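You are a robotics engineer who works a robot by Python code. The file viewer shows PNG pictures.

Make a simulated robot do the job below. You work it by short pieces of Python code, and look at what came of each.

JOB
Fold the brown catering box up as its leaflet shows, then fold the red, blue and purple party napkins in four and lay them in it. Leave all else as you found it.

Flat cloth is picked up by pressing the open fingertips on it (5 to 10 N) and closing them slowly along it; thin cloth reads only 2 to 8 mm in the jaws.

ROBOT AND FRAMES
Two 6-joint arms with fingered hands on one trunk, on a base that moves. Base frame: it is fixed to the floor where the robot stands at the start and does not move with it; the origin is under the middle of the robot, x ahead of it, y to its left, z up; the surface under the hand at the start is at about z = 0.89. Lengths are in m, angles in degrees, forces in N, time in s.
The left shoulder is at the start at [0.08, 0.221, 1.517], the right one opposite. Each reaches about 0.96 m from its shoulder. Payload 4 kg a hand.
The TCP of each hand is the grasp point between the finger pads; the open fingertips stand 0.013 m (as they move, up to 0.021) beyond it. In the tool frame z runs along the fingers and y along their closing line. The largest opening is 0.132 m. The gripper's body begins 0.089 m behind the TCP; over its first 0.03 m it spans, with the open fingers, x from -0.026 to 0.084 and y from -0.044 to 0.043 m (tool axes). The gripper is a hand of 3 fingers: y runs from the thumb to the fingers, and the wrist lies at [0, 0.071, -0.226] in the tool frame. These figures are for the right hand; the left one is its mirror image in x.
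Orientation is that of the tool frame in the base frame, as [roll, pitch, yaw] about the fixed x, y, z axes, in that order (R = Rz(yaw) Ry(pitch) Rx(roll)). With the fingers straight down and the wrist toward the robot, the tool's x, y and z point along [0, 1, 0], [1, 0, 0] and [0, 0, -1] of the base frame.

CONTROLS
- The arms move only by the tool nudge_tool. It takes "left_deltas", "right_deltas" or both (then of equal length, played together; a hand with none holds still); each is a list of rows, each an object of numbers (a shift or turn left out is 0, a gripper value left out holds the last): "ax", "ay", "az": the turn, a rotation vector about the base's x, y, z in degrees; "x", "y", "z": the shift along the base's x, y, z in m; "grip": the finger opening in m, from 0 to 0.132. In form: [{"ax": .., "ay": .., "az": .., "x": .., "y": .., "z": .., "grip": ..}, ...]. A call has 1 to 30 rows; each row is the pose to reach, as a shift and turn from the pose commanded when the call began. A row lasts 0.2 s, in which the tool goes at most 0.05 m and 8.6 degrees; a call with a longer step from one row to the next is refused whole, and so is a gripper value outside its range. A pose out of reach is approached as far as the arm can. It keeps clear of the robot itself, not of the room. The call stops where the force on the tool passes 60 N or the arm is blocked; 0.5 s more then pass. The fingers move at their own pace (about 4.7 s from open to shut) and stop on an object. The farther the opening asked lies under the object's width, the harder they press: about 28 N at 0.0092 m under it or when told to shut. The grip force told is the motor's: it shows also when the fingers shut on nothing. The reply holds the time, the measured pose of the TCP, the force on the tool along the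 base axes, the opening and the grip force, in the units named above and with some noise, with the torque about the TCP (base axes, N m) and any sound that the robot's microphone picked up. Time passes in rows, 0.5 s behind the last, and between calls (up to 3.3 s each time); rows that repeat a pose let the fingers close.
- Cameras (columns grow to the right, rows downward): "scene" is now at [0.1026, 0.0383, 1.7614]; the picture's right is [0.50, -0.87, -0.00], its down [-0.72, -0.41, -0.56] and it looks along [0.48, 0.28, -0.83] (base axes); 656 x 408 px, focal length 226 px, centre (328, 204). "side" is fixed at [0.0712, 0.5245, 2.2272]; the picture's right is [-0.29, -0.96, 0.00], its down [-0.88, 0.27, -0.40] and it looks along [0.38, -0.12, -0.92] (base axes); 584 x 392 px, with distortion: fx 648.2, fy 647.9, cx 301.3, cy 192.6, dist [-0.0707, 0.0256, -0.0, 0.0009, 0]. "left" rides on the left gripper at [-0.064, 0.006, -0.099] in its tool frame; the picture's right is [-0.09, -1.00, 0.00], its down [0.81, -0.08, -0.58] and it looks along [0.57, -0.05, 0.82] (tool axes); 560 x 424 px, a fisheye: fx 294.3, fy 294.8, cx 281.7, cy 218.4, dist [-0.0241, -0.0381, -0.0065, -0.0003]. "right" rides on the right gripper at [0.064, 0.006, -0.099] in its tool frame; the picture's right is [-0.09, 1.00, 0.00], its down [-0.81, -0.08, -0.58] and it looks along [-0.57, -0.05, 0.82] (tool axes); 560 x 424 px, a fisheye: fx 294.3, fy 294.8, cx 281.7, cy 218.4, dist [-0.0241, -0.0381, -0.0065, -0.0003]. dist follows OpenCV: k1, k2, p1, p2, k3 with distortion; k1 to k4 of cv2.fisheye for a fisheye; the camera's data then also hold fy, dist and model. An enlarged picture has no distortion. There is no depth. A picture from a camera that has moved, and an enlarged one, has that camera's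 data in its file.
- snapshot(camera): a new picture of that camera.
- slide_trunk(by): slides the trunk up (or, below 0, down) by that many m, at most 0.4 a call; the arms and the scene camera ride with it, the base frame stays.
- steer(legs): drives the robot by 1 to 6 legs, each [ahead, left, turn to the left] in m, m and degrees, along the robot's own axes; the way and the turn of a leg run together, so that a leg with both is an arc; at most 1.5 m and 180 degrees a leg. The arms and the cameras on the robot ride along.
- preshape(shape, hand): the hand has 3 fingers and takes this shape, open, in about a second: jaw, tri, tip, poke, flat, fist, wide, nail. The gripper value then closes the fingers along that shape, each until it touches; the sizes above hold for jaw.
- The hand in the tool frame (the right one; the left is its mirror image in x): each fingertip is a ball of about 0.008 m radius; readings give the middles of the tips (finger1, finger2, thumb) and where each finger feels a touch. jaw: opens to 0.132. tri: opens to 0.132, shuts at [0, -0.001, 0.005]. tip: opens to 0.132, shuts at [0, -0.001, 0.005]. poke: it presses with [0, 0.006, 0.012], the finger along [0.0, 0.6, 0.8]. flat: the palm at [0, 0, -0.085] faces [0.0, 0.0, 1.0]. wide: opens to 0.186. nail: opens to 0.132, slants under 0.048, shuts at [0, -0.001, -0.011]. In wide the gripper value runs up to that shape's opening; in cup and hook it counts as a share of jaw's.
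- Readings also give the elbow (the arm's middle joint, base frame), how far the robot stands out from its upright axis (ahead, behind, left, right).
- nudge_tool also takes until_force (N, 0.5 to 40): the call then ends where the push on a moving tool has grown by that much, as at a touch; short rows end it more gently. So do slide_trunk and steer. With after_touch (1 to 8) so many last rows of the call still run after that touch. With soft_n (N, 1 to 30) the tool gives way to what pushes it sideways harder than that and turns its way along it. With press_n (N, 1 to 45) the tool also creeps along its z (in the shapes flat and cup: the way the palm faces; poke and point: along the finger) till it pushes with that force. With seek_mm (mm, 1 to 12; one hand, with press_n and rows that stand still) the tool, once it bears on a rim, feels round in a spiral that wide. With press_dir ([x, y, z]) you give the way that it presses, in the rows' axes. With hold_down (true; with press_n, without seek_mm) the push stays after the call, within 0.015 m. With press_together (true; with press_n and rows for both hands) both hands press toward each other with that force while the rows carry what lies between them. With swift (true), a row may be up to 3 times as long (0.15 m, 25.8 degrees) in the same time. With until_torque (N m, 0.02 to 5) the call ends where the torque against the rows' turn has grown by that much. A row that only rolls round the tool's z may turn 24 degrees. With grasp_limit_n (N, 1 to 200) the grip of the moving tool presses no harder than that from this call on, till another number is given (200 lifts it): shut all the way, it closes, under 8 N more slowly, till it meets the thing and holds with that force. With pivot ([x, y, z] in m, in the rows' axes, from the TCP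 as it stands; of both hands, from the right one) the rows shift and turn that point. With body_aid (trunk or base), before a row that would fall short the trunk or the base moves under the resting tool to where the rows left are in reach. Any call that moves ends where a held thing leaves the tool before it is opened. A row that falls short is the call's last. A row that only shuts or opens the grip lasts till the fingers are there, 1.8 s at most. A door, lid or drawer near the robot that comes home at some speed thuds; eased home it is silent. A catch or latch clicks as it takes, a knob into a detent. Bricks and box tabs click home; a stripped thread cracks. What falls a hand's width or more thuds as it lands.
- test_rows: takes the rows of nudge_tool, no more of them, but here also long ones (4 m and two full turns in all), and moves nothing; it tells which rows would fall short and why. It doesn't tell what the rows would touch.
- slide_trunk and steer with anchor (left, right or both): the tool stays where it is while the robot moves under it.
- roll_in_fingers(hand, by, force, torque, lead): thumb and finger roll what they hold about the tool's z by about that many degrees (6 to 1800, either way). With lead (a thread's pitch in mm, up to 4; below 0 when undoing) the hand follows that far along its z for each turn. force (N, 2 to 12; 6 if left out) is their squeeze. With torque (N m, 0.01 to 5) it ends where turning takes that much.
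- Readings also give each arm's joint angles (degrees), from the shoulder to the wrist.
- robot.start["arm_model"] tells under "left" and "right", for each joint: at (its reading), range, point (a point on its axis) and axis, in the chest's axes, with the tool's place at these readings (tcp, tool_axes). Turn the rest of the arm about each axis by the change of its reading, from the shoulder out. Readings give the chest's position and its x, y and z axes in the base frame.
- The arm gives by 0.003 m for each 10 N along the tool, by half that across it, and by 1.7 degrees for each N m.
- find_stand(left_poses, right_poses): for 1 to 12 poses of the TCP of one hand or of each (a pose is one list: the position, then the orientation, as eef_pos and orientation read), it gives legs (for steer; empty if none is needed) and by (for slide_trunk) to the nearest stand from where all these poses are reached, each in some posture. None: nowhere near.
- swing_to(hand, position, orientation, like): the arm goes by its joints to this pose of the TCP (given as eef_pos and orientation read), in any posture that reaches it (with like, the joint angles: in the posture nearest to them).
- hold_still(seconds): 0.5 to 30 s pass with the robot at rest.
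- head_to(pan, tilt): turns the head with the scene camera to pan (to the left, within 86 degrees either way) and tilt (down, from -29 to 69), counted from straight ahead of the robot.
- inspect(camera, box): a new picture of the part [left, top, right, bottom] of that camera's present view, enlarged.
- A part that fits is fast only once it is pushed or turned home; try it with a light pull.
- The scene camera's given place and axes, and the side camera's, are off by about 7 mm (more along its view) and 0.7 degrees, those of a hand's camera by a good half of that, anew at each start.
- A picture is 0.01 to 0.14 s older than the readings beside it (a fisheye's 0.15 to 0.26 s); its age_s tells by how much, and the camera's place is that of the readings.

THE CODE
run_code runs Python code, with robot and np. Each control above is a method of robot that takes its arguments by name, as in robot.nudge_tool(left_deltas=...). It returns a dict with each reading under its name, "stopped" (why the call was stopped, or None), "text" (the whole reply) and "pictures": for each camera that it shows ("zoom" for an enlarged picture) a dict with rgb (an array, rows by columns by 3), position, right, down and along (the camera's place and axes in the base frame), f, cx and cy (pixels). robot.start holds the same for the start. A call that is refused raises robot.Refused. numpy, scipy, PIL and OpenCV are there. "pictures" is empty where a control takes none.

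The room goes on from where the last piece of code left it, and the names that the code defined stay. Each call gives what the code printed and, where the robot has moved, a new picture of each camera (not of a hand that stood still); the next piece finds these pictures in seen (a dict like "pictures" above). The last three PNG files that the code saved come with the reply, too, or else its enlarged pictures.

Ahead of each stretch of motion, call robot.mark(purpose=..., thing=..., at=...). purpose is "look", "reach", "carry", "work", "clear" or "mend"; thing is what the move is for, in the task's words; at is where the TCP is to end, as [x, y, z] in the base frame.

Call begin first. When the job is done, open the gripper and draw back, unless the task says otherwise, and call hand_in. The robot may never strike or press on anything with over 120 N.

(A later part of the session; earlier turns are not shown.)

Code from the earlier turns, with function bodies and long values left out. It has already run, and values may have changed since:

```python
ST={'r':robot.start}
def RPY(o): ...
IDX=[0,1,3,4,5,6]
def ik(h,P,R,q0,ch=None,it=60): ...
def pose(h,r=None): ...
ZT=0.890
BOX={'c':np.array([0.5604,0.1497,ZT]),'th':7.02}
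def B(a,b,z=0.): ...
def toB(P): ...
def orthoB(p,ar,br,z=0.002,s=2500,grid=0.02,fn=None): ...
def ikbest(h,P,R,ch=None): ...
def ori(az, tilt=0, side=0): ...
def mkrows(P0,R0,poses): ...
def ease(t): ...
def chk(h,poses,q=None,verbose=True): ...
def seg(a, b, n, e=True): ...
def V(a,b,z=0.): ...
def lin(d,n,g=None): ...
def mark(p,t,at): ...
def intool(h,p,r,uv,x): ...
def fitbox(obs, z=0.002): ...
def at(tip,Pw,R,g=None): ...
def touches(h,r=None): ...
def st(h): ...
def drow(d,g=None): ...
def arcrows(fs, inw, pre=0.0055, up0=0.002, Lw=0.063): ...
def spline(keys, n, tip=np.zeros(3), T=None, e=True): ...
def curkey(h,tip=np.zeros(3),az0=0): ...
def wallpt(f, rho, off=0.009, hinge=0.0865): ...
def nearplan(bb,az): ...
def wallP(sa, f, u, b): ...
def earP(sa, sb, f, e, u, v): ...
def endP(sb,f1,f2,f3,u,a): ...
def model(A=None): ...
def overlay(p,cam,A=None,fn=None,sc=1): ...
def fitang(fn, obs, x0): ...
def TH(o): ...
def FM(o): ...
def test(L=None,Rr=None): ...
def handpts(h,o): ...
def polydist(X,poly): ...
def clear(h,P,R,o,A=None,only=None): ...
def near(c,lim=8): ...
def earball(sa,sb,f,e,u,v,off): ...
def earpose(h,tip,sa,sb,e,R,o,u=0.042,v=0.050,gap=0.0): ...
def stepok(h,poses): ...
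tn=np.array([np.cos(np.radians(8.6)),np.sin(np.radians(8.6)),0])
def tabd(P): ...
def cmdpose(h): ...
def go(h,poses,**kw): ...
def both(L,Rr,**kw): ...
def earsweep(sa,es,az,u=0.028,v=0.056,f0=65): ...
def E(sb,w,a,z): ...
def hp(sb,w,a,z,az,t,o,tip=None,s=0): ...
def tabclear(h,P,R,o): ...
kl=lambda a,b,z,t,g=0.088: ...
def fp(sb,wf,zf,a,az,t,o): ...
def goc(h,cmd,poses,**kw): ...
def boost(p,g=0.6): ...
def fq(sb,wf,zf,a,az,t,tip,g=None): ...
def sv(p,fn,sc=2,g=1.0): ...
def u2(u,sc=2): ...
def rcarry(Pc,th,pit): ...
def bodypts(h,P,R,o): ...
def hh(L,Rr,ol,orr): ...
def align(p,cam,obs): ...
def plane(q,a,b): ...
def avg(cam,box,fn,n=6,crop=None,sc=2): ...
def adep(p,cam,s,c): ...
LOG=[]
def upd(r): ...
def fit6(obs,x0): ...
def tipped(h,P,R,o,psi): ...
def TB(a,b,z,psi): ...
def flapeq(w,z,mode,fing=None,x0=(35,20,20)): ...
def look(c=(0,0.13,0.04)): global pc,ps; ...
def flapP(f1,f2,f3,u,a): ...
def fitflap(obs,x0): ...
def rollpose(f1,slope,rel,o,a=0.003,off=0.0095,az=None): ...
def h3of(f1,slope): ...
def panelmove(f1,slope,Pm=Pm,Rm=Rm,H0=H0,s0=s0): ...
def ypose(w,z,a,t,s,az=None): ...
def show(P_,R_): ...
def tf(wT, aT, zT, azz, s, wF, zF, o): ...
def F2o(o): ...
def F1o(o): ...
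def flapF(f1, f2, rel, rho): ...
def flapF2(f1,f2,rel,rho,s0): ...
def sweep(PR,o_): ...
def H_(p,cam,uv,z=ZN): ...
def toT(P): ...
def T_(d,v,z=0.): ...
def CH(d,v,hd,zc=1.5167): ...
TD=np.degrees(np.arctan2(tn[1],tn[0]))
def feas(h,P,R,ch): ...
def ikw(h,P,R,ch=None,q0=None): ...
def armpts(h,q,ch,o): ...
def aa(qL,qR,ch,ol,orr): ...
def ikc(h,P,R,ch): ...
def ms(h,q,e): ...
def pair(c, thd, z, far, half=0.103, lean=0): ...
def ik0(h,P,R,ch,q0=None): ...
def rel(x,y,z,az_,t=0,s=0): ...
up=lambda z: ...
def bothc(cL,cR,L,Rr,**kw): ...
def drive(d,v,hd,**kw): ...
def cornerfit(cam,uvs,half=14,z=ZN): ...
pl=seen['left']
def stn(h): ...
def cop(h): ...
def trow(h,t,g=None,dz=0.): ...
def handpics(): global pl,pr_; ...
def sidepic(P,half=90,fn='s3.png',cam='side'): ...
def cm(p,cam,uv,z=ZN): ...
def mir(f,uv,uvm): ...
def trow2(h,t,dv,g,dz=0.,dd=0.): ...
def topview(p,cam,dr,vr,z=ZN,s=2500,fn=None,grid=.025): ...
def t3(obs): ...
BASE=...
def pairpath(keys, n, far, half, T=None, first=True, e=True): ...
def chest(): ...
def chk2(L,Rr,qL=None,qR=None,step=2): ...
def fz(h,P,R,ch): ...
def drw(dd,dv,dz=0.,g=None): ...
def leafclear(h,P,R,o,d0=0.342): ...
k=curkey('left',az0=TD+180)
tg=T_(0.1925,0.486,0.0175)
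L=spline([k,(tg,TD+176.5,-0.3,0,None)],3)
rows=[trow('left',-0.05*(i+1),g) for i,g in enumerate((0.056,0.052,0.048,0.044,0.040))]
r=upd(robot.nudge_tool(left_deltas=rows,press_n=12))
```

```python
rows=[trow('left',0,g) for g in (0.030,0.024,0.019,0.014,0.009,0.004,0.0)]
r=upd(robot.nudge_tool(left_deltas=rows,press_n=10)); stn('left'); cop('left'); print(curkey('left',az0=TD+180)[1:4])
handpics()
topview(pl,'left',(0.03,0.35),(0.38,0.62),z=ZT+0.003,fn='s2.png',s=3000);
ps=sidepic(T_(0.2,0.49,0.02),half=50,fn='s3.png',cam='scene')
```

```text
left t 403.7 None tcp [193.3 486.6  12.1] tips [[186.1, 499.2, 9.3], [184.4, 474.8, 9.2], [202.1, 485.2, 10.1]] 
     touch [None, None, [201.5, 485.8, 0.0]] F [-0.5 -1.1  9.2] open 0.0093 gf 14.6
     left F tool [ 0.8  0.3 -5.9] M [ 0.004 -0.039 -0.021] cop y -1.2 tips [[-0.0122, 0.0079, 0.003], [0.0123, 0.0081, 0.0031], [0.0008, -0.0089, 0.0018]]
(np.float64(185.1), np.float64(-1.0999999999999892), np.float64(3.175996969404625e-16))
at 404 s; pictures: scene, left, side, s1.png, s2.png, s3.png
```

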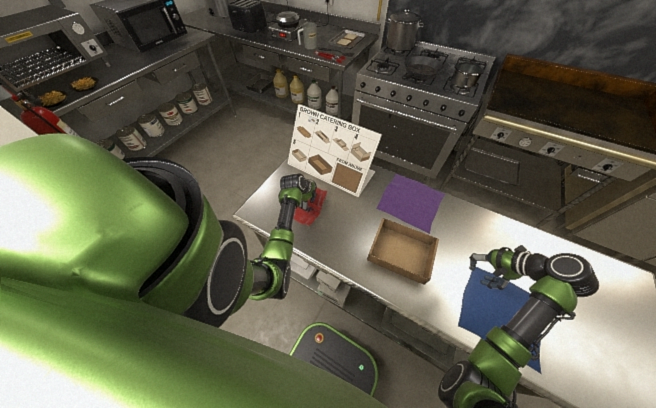

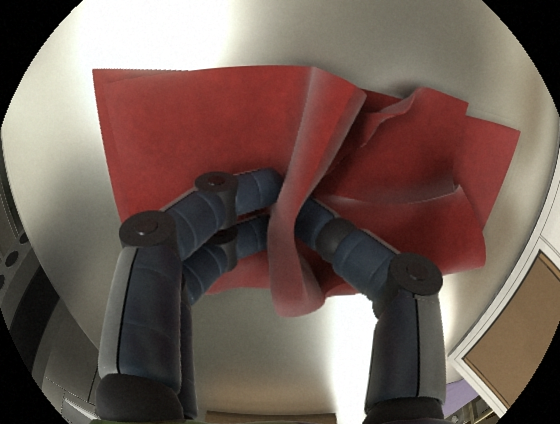

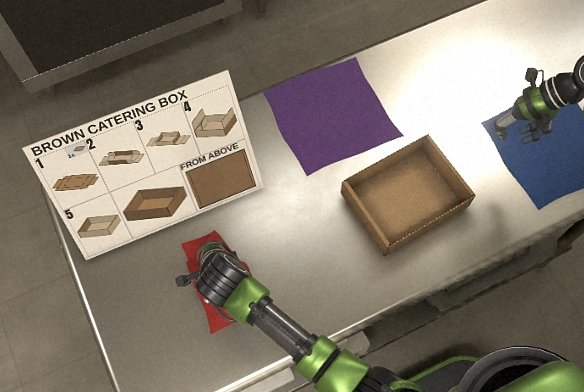

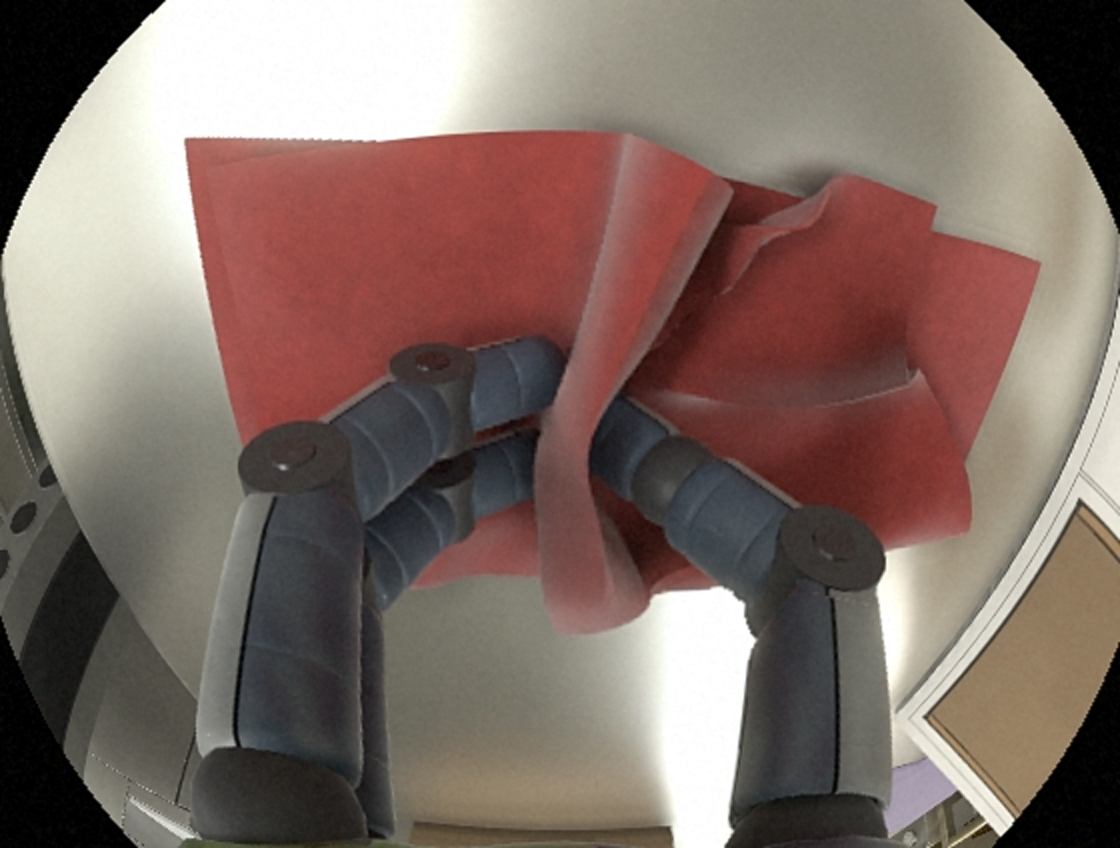

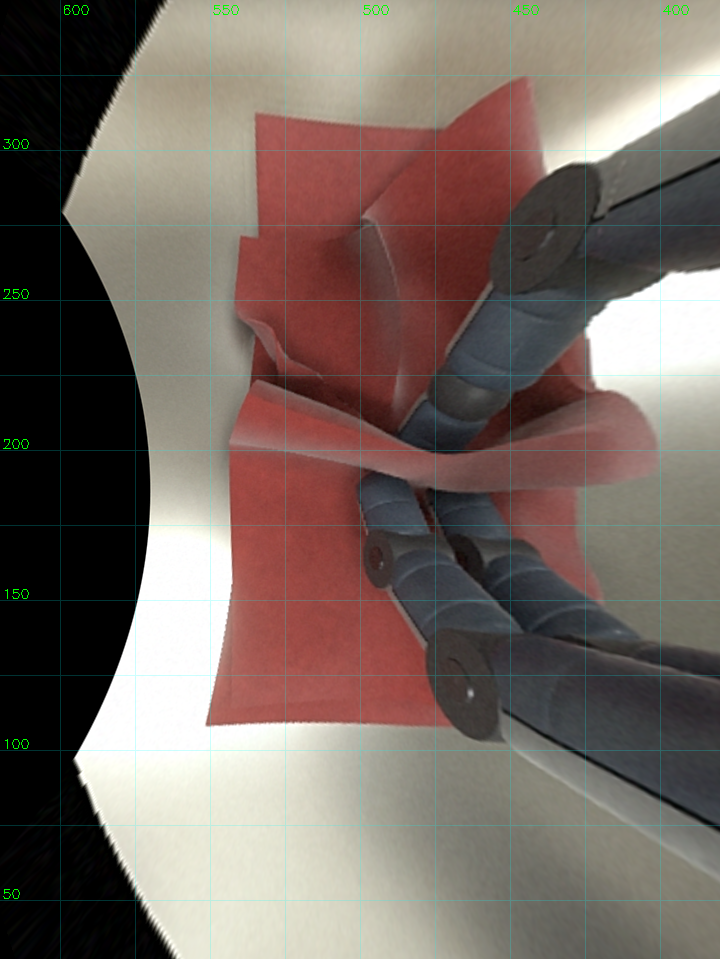

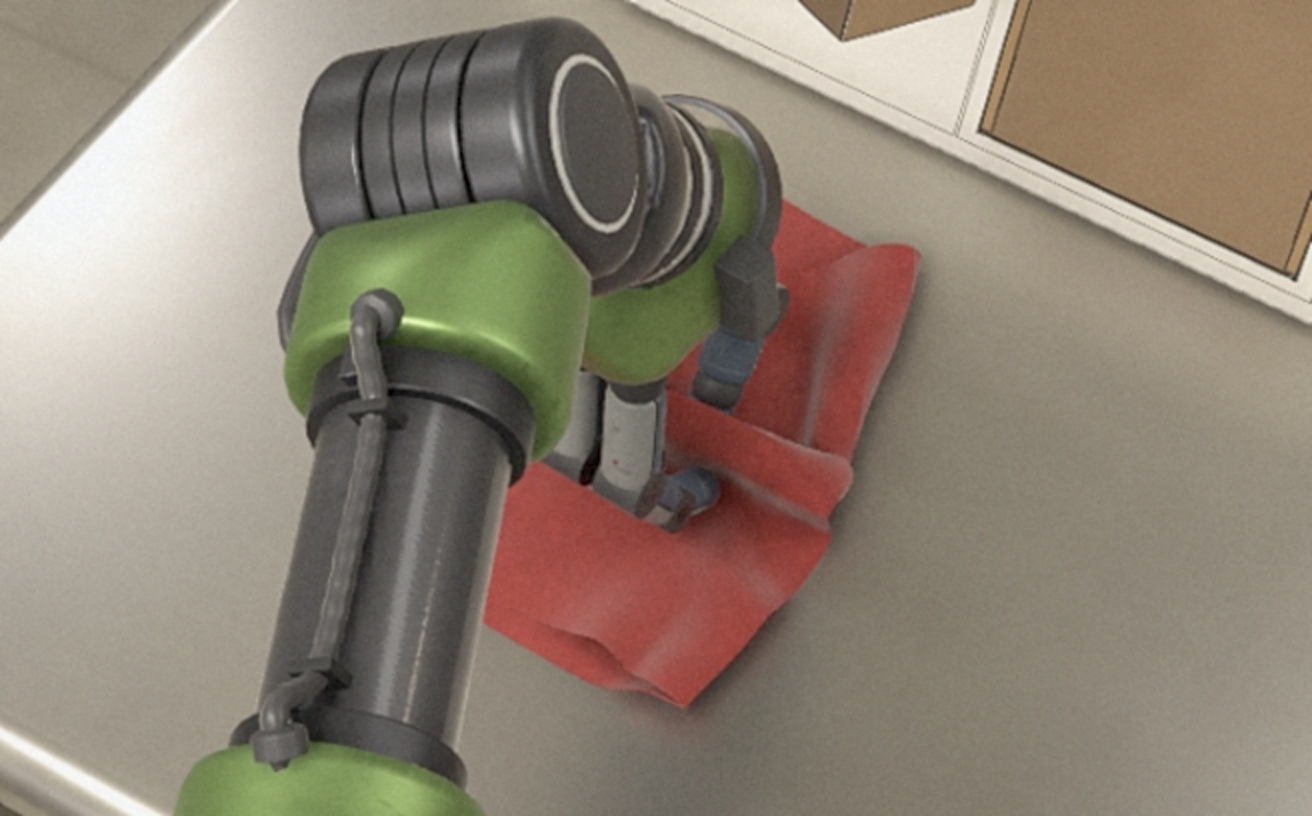

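```python
def fzq(h,P,R,ch,q0):
    q,e=ik(h,P,R,q0,ch,250); return ms(h,q,e),q
for zc in (1.517,1.585):
  for d0 in (-0.354,-0.45):
    ch=CH(d0,0.084,8.5,zc); print('zc',zc,'stand d',d0)
    for az,tl,q0 in ((0,-45,[10,-10,0,100,0,-80,0]),(0,-60,[10,-10,0,100,0,-60,0]),(180,45,[30,-10,0,100,20,-90,150]),(180,35,[30,-10,0,100,20,-90,150])):
        out=[]
        for v in (0.28,0.35,0.42,0.487):
            m,q=fzq('left',T_(-0.013,v,0.012),ori(TD+az,tl),ch,q0); out.append((v,m,q[IDX].round(0).astype(int).tolist()))
        print('  ',az,tl,out)
```

```text
zc 1.517 stand d -0.354
   0 -45 [(0.28, ' 29', [-9, -34, 118, -1, -79, 9]), (0.35, ' 29', [16, -33, 118, 1, -80, -17]), (0.42, ' 32', [37, -28, 115, 3, -83, -37]), (0.487, ' 29', [50, -21, 110, 4, -86, -50])]
   0 -60 [(0.28, ' 26', [-13, -40, 114, -5, -55, 15]), (0.35, ' 27', [24, -39, 114, 9, -57, -27]), (0.42, ' 33', [48, -33, 111, 16, -66, -53]), (0.487, ' 40', [60, -25, 107, 18, -73, -64])]
   180 45 [(0.28, ' 24', [-24, -41, 102, 48, 33, 139]), (0.35, ' 25', [40, -40, 102, 114, -44, 54]), (0.42, ' 33', [65, -33, 99, 95, -65, 67]), (0.487, ' 33', [73, -24, 95, 91, -72, 71])]
   180 35 [(0.28, ' 24', [-17, -42, 109, 69, 18, 116]), (0.35, ' 25', [31, -40, 109, 97, -30, 73]), (0.42, ' 32', [56, -34, 106, 84, -54, 79]), (0.487, ' 39', [67, -25, 102, 79, -65, 82])]
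zc 1.517 stand d -0.45
   0 -45 [(0.28, ' 30', [-5, -19, 109, 0, -85, 6]), (0.35, ' 30', [10, -19, 109, 1, -85, -10]), (0.42, ' 28', [25, -16, 106, 2, -86, -25]), (0.487, ' 27', [36, -11, 102, 3, -87, -36])]
   0 -60 [(0.28, ' 39', [-7, -26, 107, -3, -62, 8]), (0.35, ' 39', [13, -25, 107, 5, -62, -14]), (0.42, ' 42', [30, -22, 105, 11, -66, -33]), (0.487, ' 44', [42, -16, 100, 14, -70, -45])]
   180 45 [(0.28, ' 19', [-9, -29, 98, 30, 19, 152]), (0.35, ' 31', [17, -29, 97, 132, -23, 44]), (0.42, ' 41', [38, -24, 95, 106, -39, 65]), (0.487, ' 48', [51, -18, 90, 98, -51, 72])]
   180 35 [(0.28, ' 37', [-8, -29, 104, 94, 8, 89]), (0.35, ' 38', [15, -28, 103, 86, -14, 91]), (0.42, ' 42', [34, -24, 101, 82, -33, 90]), (0.487, ' 48', [47, -18, 96, 79, -45, 89])]
zc 1.585 stand d -0.354
   0 -45 [(0.28, ' 35', [-9, -31, 104, -1, -69, 9]), (0.35, ' 35', [16, -30, 104, 1, -69, -17]), (0.42, ' 40', [37, -26, 102, 3, -72, -38]), (0.487, ' 40', [50, -19, 97, 4, -75, -51])]
   0 -60 [(0.28, ' 30', [-13, -35, 100, -6, -45, 17]), (0.35, ' 31', [24, -34, 99, 11, -47, -30]), (0.42, ' 37', [48, -29, 97, 18, -56, -56]), (0.487, ' 44', [60, -21, 92, 19, -62, -68])]
   180 45 [(0.28, 'NO', [-49, -33, 72, 164, -55, -47]), (0.35, ' 32', [40, -33, 85, 122, -49, 42]), (0.42, ' 39', [65, -27, 83, 100, -66, 55]), (0.487, ' 33', [73, -19, 78, 94, -73, 60])]
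   180 35 [(0.28, ' 30', [-17, -36, 94, 48, 23, 139]), (0.35, ' 31', [31, -35, 94, 113, -32, 55]), (0.42, ' 37', [56, -29, 91, 91, -53, 67]), (0.487, ' 39', [67, -21, 86, 85, -63, 70])]
zc 1.585 stand d -0.45
   0 -45 [(0.28, ' 41', [-5, -17, 96, 0, -74, 6]), (0.35, ' 41', [10, -17, 95, 1, -74, -10]), (0.42, ' 40', [25, -14, 93, 2, -75, -25]), (0.487, ' 39', [36, -9, 88, 3, -76, -37])]
   0 -60 [(0.28, ' 43', [-7, -22, 93, -3, -51, 8]), (0.35, ' 44', [13, -22, 93, 5, -52, -15]), (0.42, ' 47', [30, -18, 90, 12, -55, -35]), (0.487, ' 53', [42, -13, 86, 15, -59, -49])]
   180 45 [(0.28, '  8', [-9, -24, 81, 19, 29, 164]), (0.35, ' 17', [17, -23, 81, 146, -31, 28]), (0.42, ' 45', [38, -19, 78, 118, -43, 50]), (0.487, ' 53', [51, -12, 73, 107, -53, 57])]
   180 35 [(0.28, ' 26', [-8, -24, 88, 37, 13, 145]), (0.35, ' 40', [15, -23, 88, 123, -17, 51]), (0.42, ' 46', [34, -19, 85, 99, -33, 69]), (0.487, ' 52', [47, -13, 81, 91, -44, 73])]
at 404 s; pictures: none, as the robot has not moved
```

```python
TB=BOX['th']
for zc in (1.517,1.585):
    ch=CH(-0.354,0.084,8.5,zc); print('zc',zc)
    for tl in (0,-15,-30):
        out=[]; q0=[0,20,0,90,30,-95,110]
        for b,z in ((0.2,0.31),(0.11,0.31),(0.07,0.24),(0.0,0.17),(-0.07,0.11),(0.045,0.025)):
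            m,q=fzq('left',B(0,b,z),ori(TB+90,tl),ch,q0); out.append(m)
        print('  tilt',tl,out)
    for az in (110,130,150):
        out=[]; q0=[0,20,0,90,30,-95,130]
        for b,z in ((0.35,0.27),(0.2,0.31),(0.11,0.31),(0.07,0.24)):
            m,q=fzq('left',B(0,b,z),ori(TB+az,0),ch,q0); out.append(m)
        print('  az',az,out)
# the table's front edge, from the side and scene cameras
psd=robot.snapshot(camera='side')['pictures']['side']
pe=sidepic(T_(0.0,0.45,0.0),half=30,fn='s1.png',cam='scene')
topview(pe,'scene',(-0.05,0.05),(0.38,0.55),z=ZT,fn='s2.png',s=6000,grid=.01);
pe2=sidepic(T_(0.0,0.45,0.0),half=45,fn='s0.png',cam='side')
topview(pe2,'side',(-0.05,0.05),(0.38,0.55),z=ZT,fn='s3.png',s=6000,grid=.01);
```

```text
zc 1.517
  tilt 0 ['NO', 'NO', '  9', ' 23', ' 36', ' 38']
  tilt -15 ['NO', 'NO', '  3', ' 17', ' 32', ' 35']
  tilt -30 ['NO', 'NO', 'NO', ' 13', ' 30', ' 33']
  az 110 ['NO', '  0', '  5', ' 17']
  az 130 ['  4', '  6', ' 11', ' 11']
  az 150 [' 12', '  4', 'NO', 'NO']
zc 1.585
  tilt 0 ['NO', '  5', ' 17', ' 31', ' 46', ' 48']
  tilt -15 ['NO', '  0', ' 12', ' 27', ' 43', ' 47']
  tilt -30 ['NO', 'NO', '  8', ' 24', ' 27(elbow)', ' 37']
  az 110 ['  3', '  8', ' 14', ' 26']
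  az 130 [' 13', ' 16', ' 15', ' 14']
  az 150 [' 22', '  6', 'NO', 'NO']
at 404 s; pictures: s2.png, s0.png, s3.png
```

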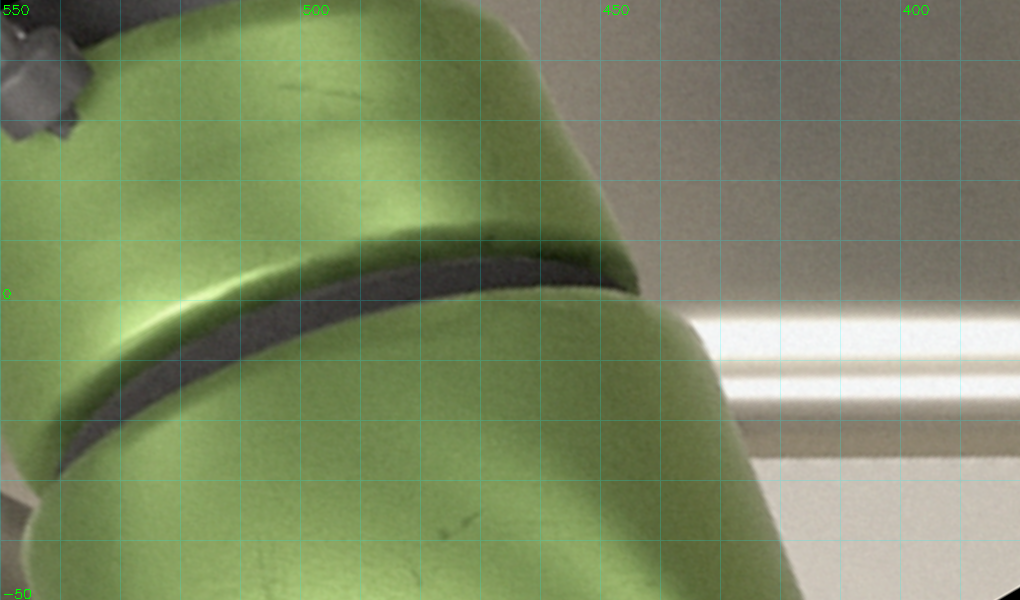

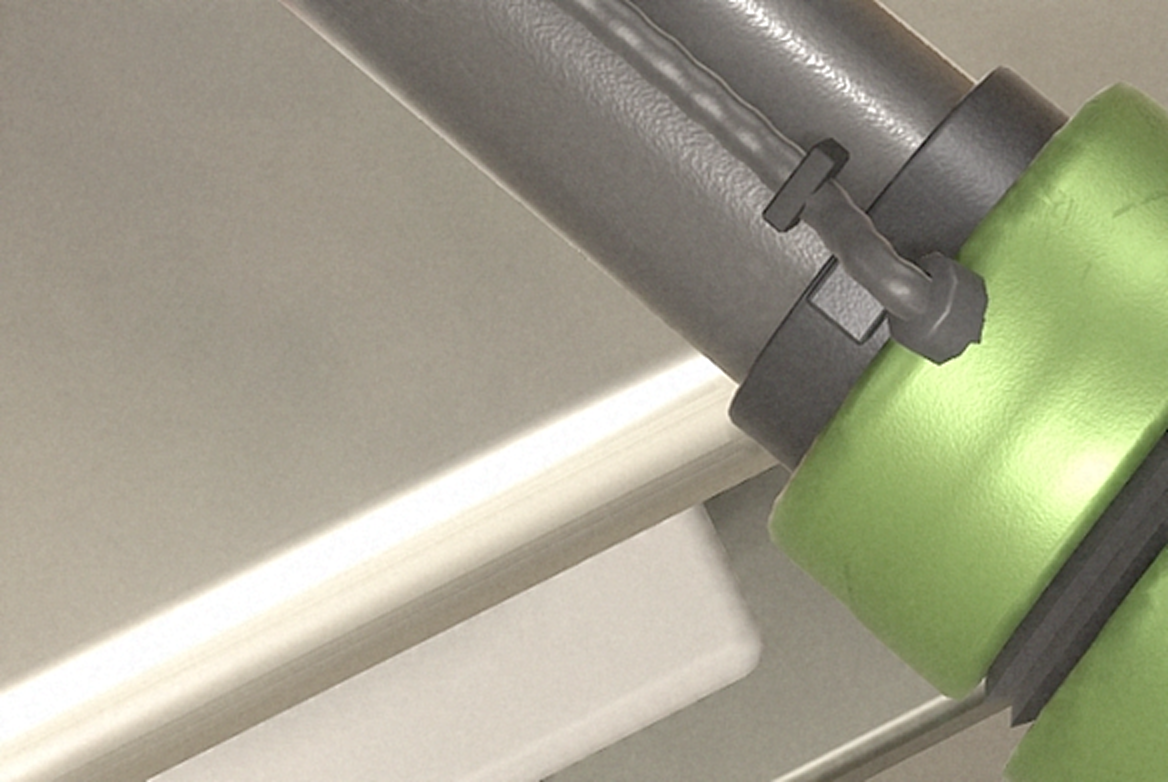

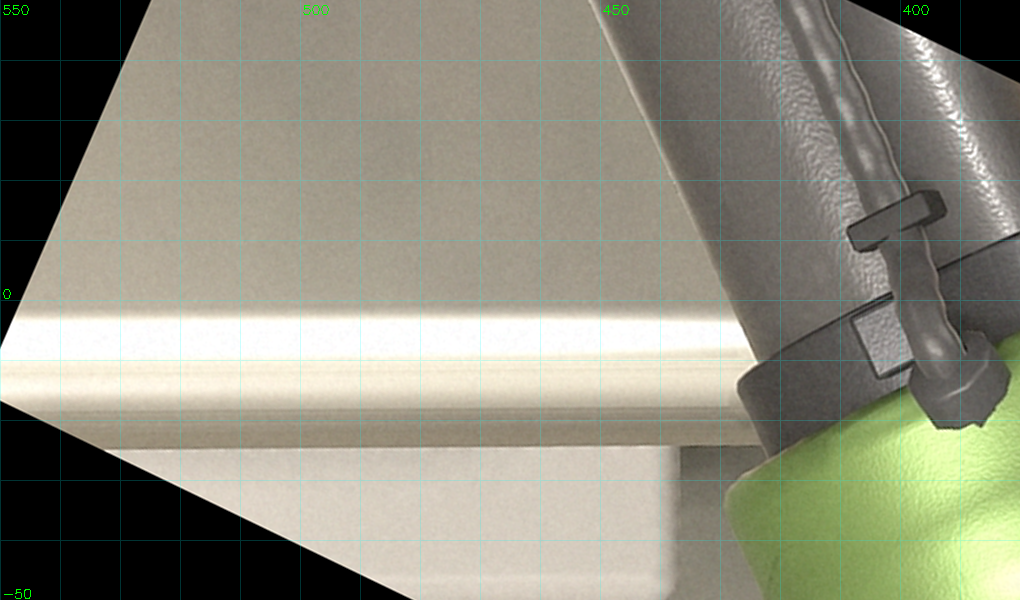

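```python
k=curkey('left',az0=TD+180); print(k[1:4])
az=k[1]
L=spline([k,(T_(0.185,0.4866,0.0165),az,-1,0,None),(T_(0.06,0.4866,0.0165),az,-1,0,None),(T_(0.047,0.4866,0.016),az,-1,0,None)],14,T=[0,2,11.5,14],e=False)
print(test(L),stepok('left',L)); chk('left',L)
mark('mend','red napkin',L[-1][0])
r=go('left',L); stn('left')
handpics()
topview(pl,'left',(-0.1,0.22),(0.38,0.62),z=ZT+0.003,fn='s2.png',s=3000);
ps=sidepic(T_(0.03,0.49,0.0),half=55,fn='s3.png',cam='scene')
```

```text
(np.float64(185.1), np.float64(-1.0999999999999892), np.float64(3.175996969404625e-16))
left max step [0.017 0.065] 14
True True
left bad [] min margin 26.1 end [ 36. -10. 105.  26. -66. 135.]
  left t 407.2 None tcp [ 46.5 486.4  13. ] tips [[39.4, 499.1, 10.1], [37.6, 474.7, 10.1], [53.8, 486.4, 11.9]] 
     touch [] F [-0.2 -1.3  3.5] open 0.0087 gf 15.0
at 407 s; pictures: scene, left, side, s1.png, s2.png, s3.png
```

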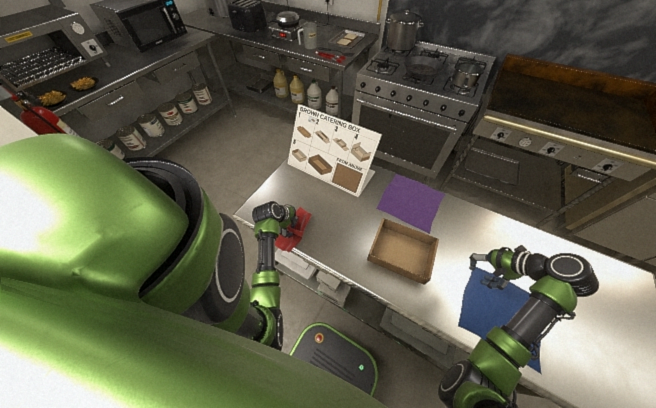

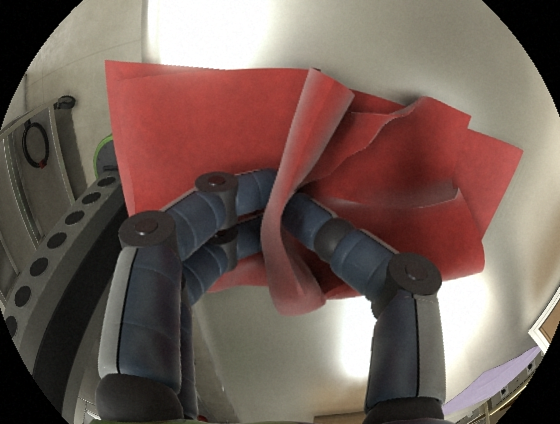

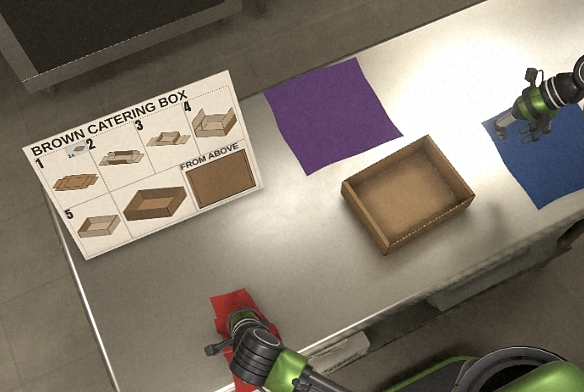

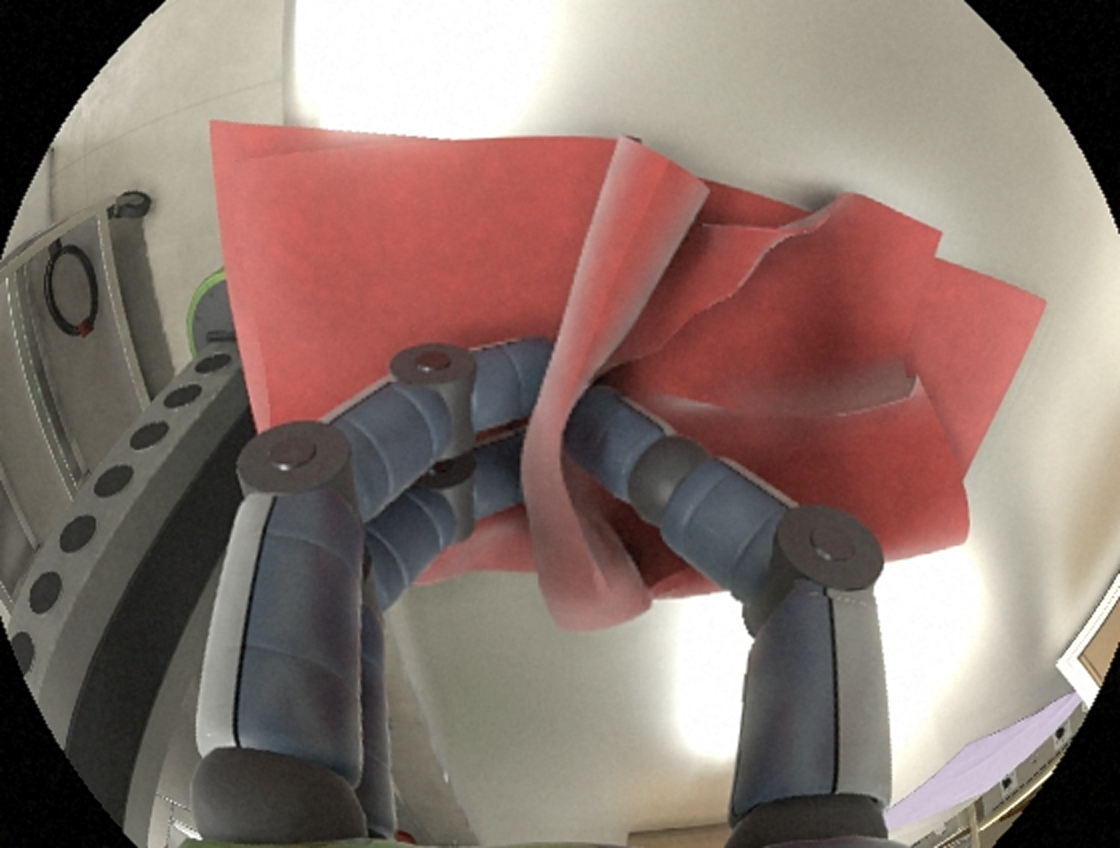

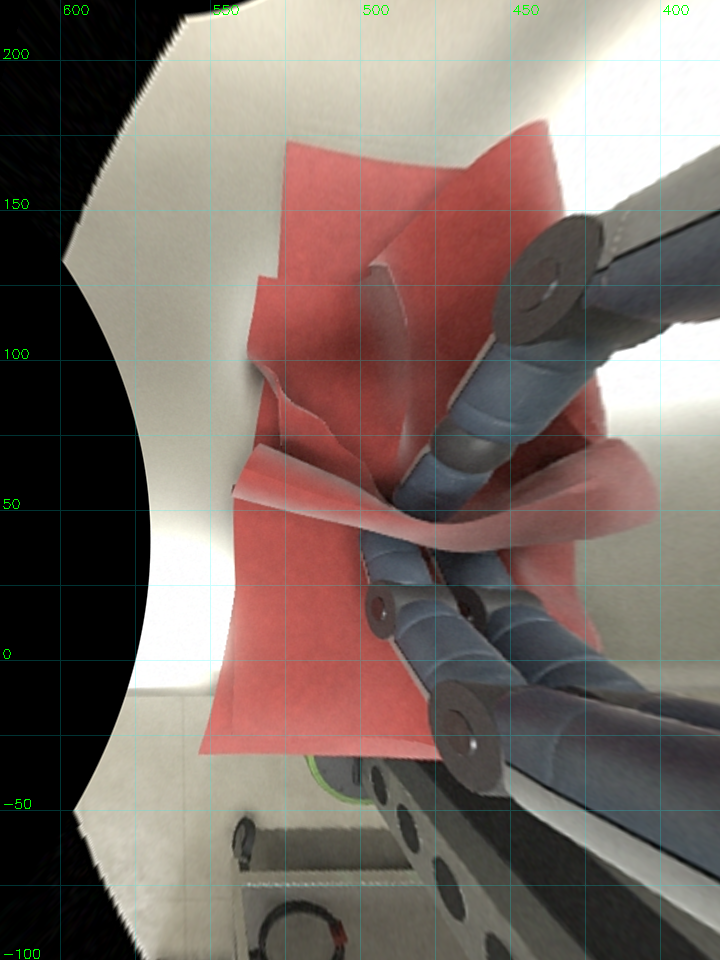

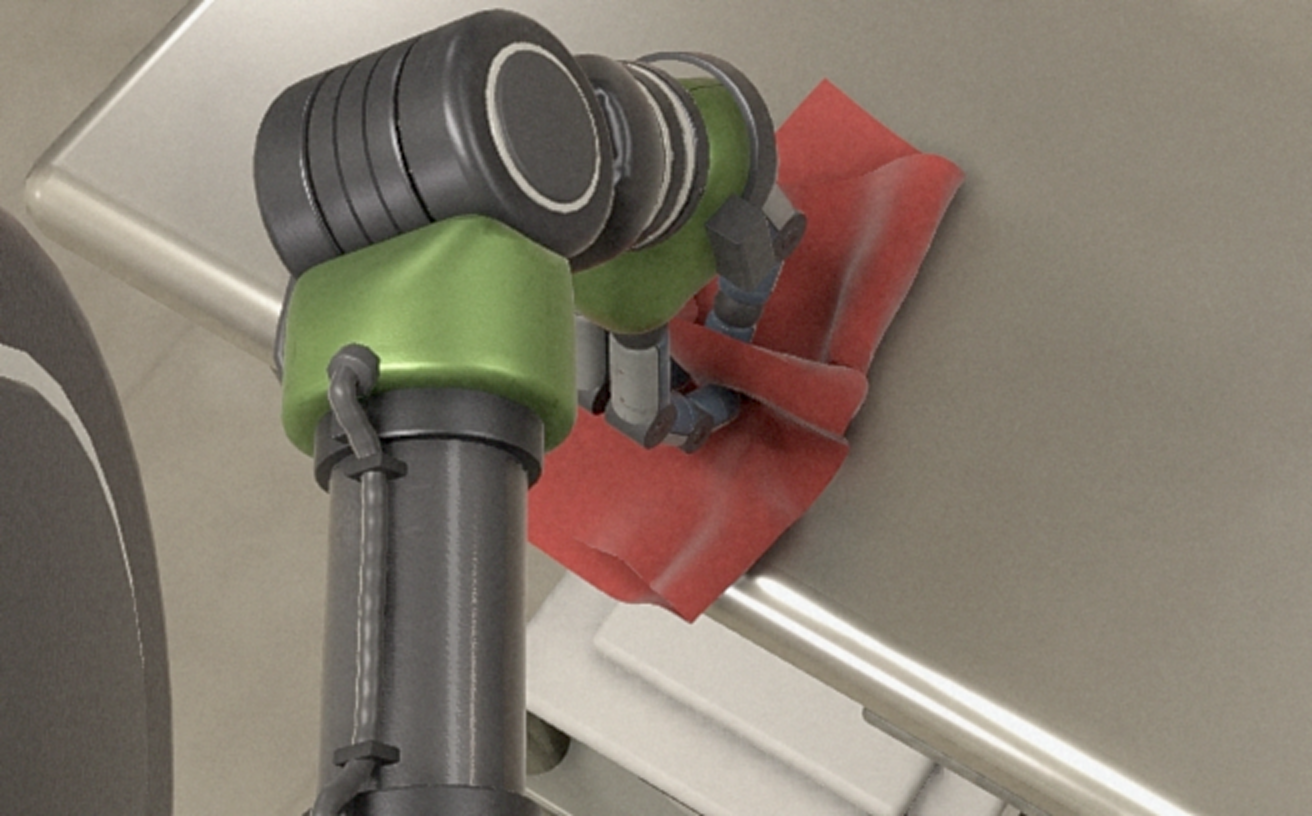

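```python
rows=[drw(-0.001,0,0.001,0.012),drw(-0.002,0,0.002,0.018),drw(-0.003,0,0.002,0.024),drw(-0.004,0,0.002,0.030),drw(-0.005,0,0.002,0.036),drw(-0.006,0,0.002,0.042)]
mark('mend','red napkin',pose('left')[0]-tn*0.006)
r=upd(robot.nudge_tool(left_deltas=rows)); stn('left')
handpics()
topview(pl,'left',(-0.1,0.22),(0.38,0.62),z=ZT+0.003,fn='s2.png',s=3000);
ps=sidepic(T_(0.03,0.49,0.0),half=55,fn='s3.png',cam='scene')
```

```text
left t 409.2 None tcp [ 40.3 485.9  14.9] tips [[11.3, 499.8, 10.7], [10.1, 476.0, 10.8], [70.3, 484.4, 11.2]] 
     touch [] F [-0.3 -1.3  3.3] open 0.0412 gf 0.1
at 409 s; pictures: scene, left, side, s1.png, s2.png, s3.png
```

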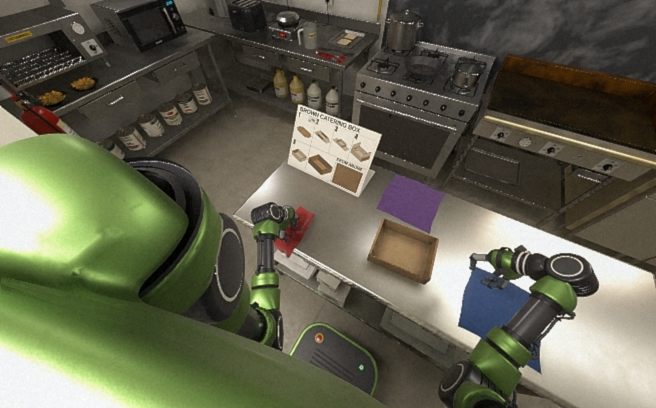

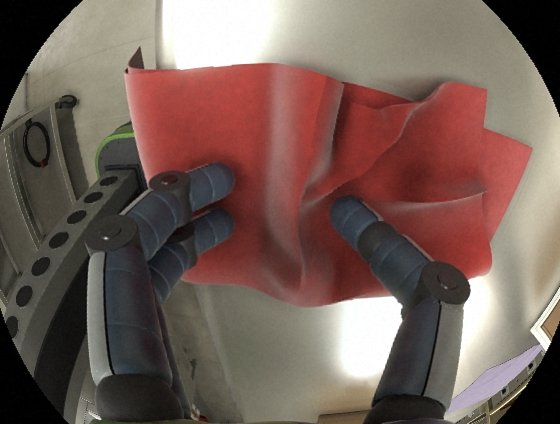

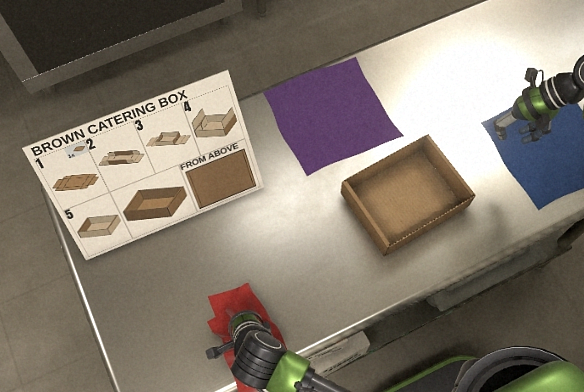

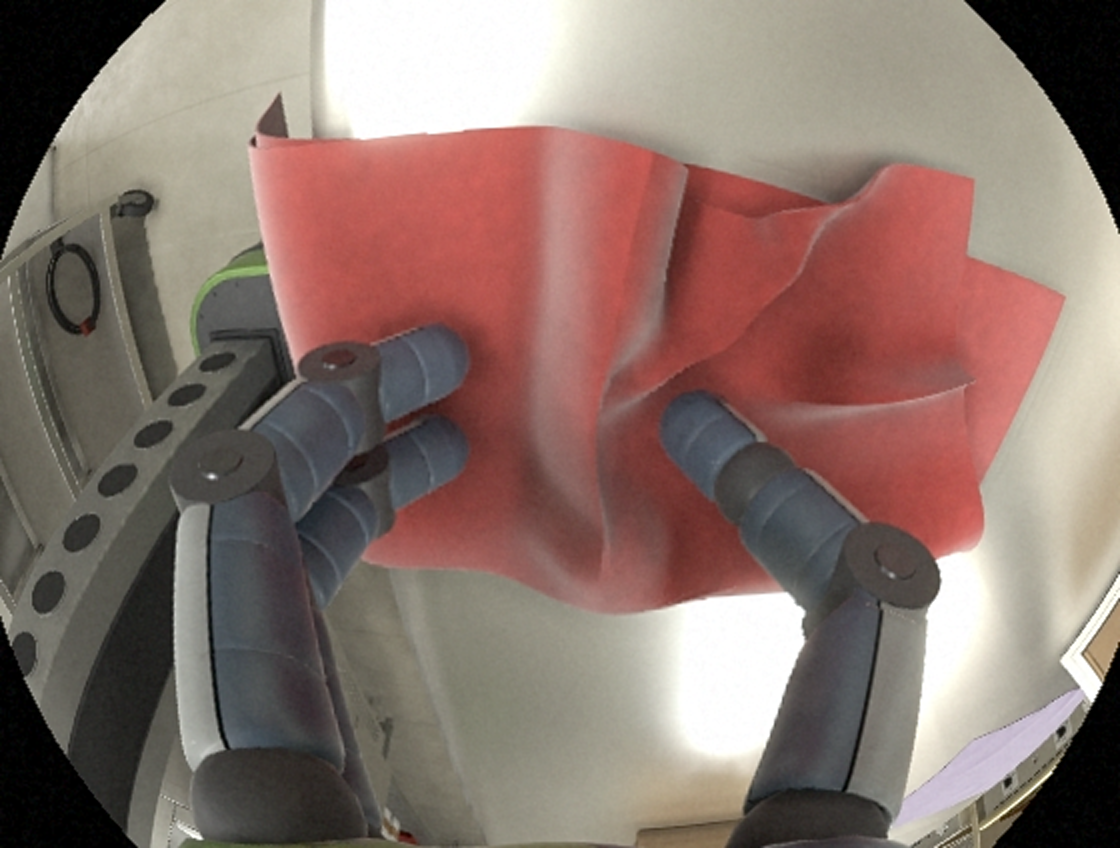

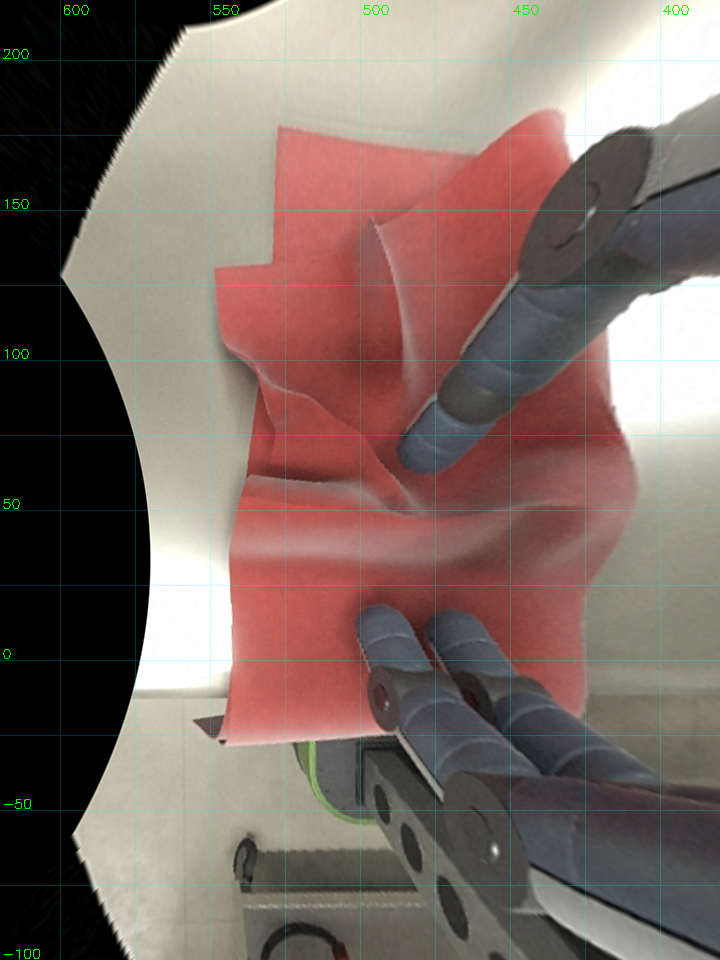

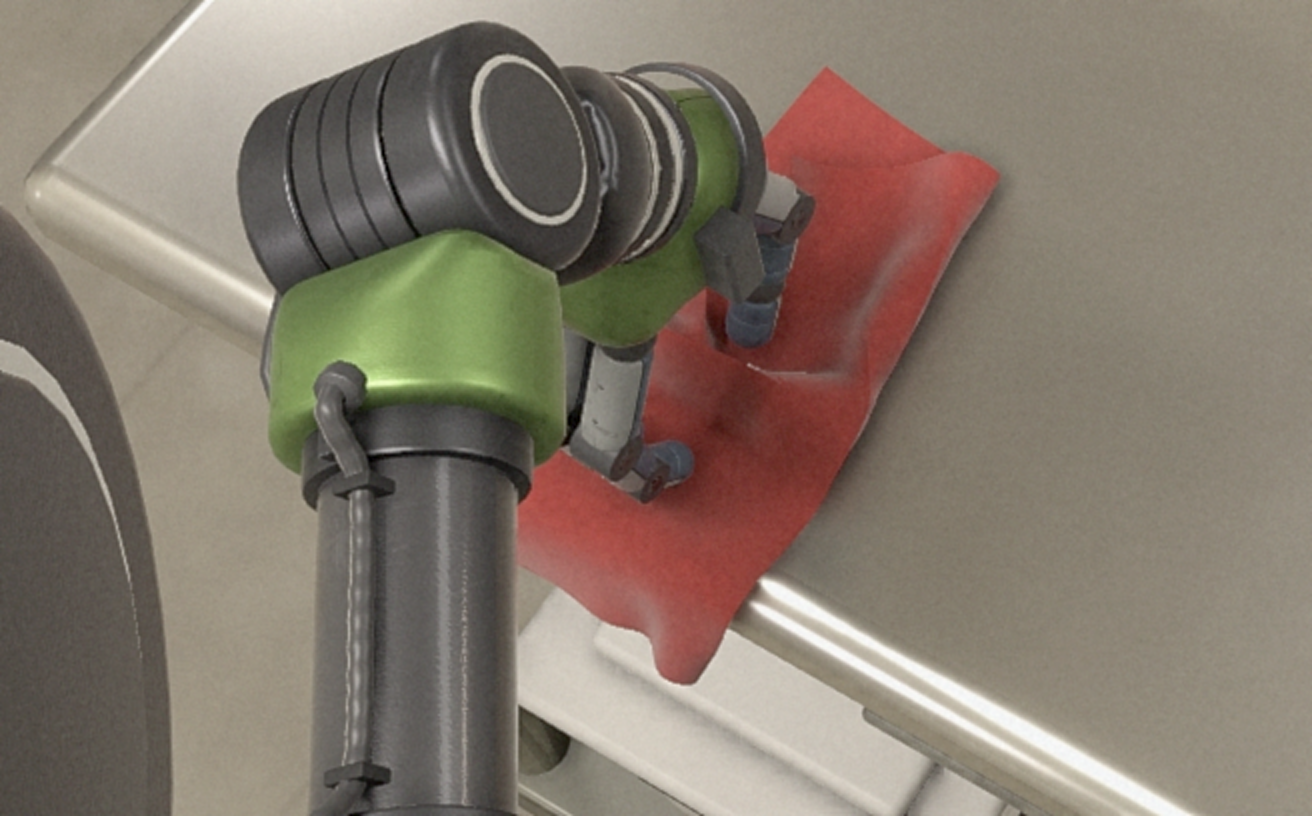

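```python
def FT(o): return np.array([0,o/2+0.008,0.005])
def tcpF(d,v,z,az,tl,o): 
    R=ori(az,tl); return T_(d,v,z)-R@FT(o)
def edgeclear(h,poses,df=-0.021,th=0.045):
    out=[]
    for P,R,g in poses:
        X,rad,lab=bodypts(h,P,R,g if g is not None else 0.0); Xt=np.array([toT(x) for x in X])
        dd=np.maximum(df-Xt[:,0],0); dz=np.maximum(np.maximum(Xt[:,2],-th-Xt[:,2]),0); dist=np.hypot(dd,dz)-rad; i=dist.argmin(); out.append((round(dist[i]*1000),lab[i]))
    return out
k=curkey('left',az0=TD+180); P0=k[0]; VG=0.486; A=TD+180
K=[k,(P0+tn*0.012,k[1],k[2],0,0.042),(P0+tn*0.006+up(0.03),A,4,0,0.045),(T_(-0.01,VG,0.055),A,25,0,0.055),(tcpF(-0.072,VG,-0.005,A,48,0.055),A,48,0,0.055),(tcpF(-0.066,VG,-0.036,A,55,0.055),A,55,0,0.055)]
L=spline(K,20,T=[0,3,6.5,11,16.5,20],e=False)
print(test(L),stepok('left',L)); Q=chk('left',L); print(Q[:,IDX].round(0)[::3]); print(edgeclear('left',L))
print([(1000*toT(P+R@FT(g))).round(0)[[0,2]].tolist() for P,R,g in L])
```

```text
left max step [0.016 5.453] 20
True True
left bad [] min margin 17.0 end [ 90. -21.  83.  94. -92.  62.]
[[ 36. -10. 104.  26. -66. 136.]
 [ 36.  -9. 105.  26. -65. 137.]
 [ 39. -14. 112.  30. -63. 136.]
 [ 54. -24. 116.  53. -60. 112.]
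 [ 72. -28. 110.  76. -71.  88.]
 [ 86. -26.  98.  88. -85.  72.]
 [ 90. -22.  86.  93. -91.  64.]]
[(2, 'th0.0'), (2, 'th0.0'), (2, 'th0.0'), (7, 'f10.0'), (18, 'f10.0'), (27, 'f10.0'), (30, 'f10.0'), (31, 'f10.0'), (31, 'f10.0'), (30, 'f10.0'), (32, 'f10.0'), (34, 'f10.0'), (36, 'f20.0'), (38, 'f10.0'), (41, 'f10.0'), (43, 'f10.0'), (38, 'th0.0'), (32, 'th0.0'), (24, 'th0.0'), (16, 'th0.0')]
[[17.0, 11.0], [22.0, 11.0], [23.0, 11.0], [21.0, 15.0], [20.0, 26.0], [17.0, 35.0], [9.0, 38.0], [-1.0, 39.0], [-15.0, 39.0], [-29.0, 37.0], [-40.0, 35.0], [-48.0, 31.0], [-57.0, 25.0], [-64.0, 17.0], [-70.0, 8.0], [-72.0, -1.0], [-71.0, -9.0], [-70.0, -17.0], [-68.0, -27.0], [-66.0, -36.0]]
at 409 s; pictures: scene, side
```

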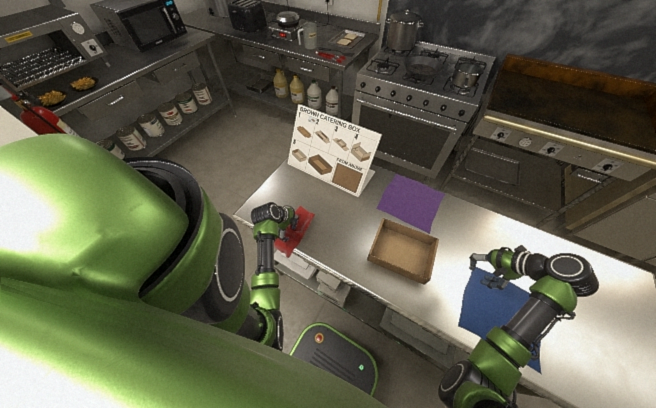

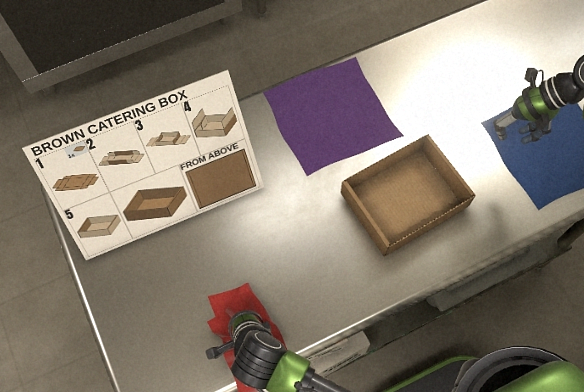

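```python
mark('mend','red napkin',pose('left')[0]+tn*0.012)
r=upd(robot.nudge_tool(left_deltas=[drw(0.004,0,-0.0003),drw(0.008,0,-0.0003),drw(0.012,0,-0.0003)])); stn('left')
handpics()
topview(pl,'left',(-0.1,0.22),(0.38,0.62),z=ZT+0.003,fn='s2.png',s=3000);
ps=sidepic(T_(0.0,0.49,0.0),half=35,fn='s3.png',cam='scene')
```

```text
left t 410.5 None tcp [ 52.4 486.1  14.8] tips [[23.4, 500.0, 10.6], [22.2, 476.2, 10.7], [82.3, 484.6, 11.1]] 
     touch [] F [-1.2 -0.9  4.8] open 0.0415 gf 0.1
at 411 s; pictures: scene, left, side, s1.png, s2.png, s3.png
```

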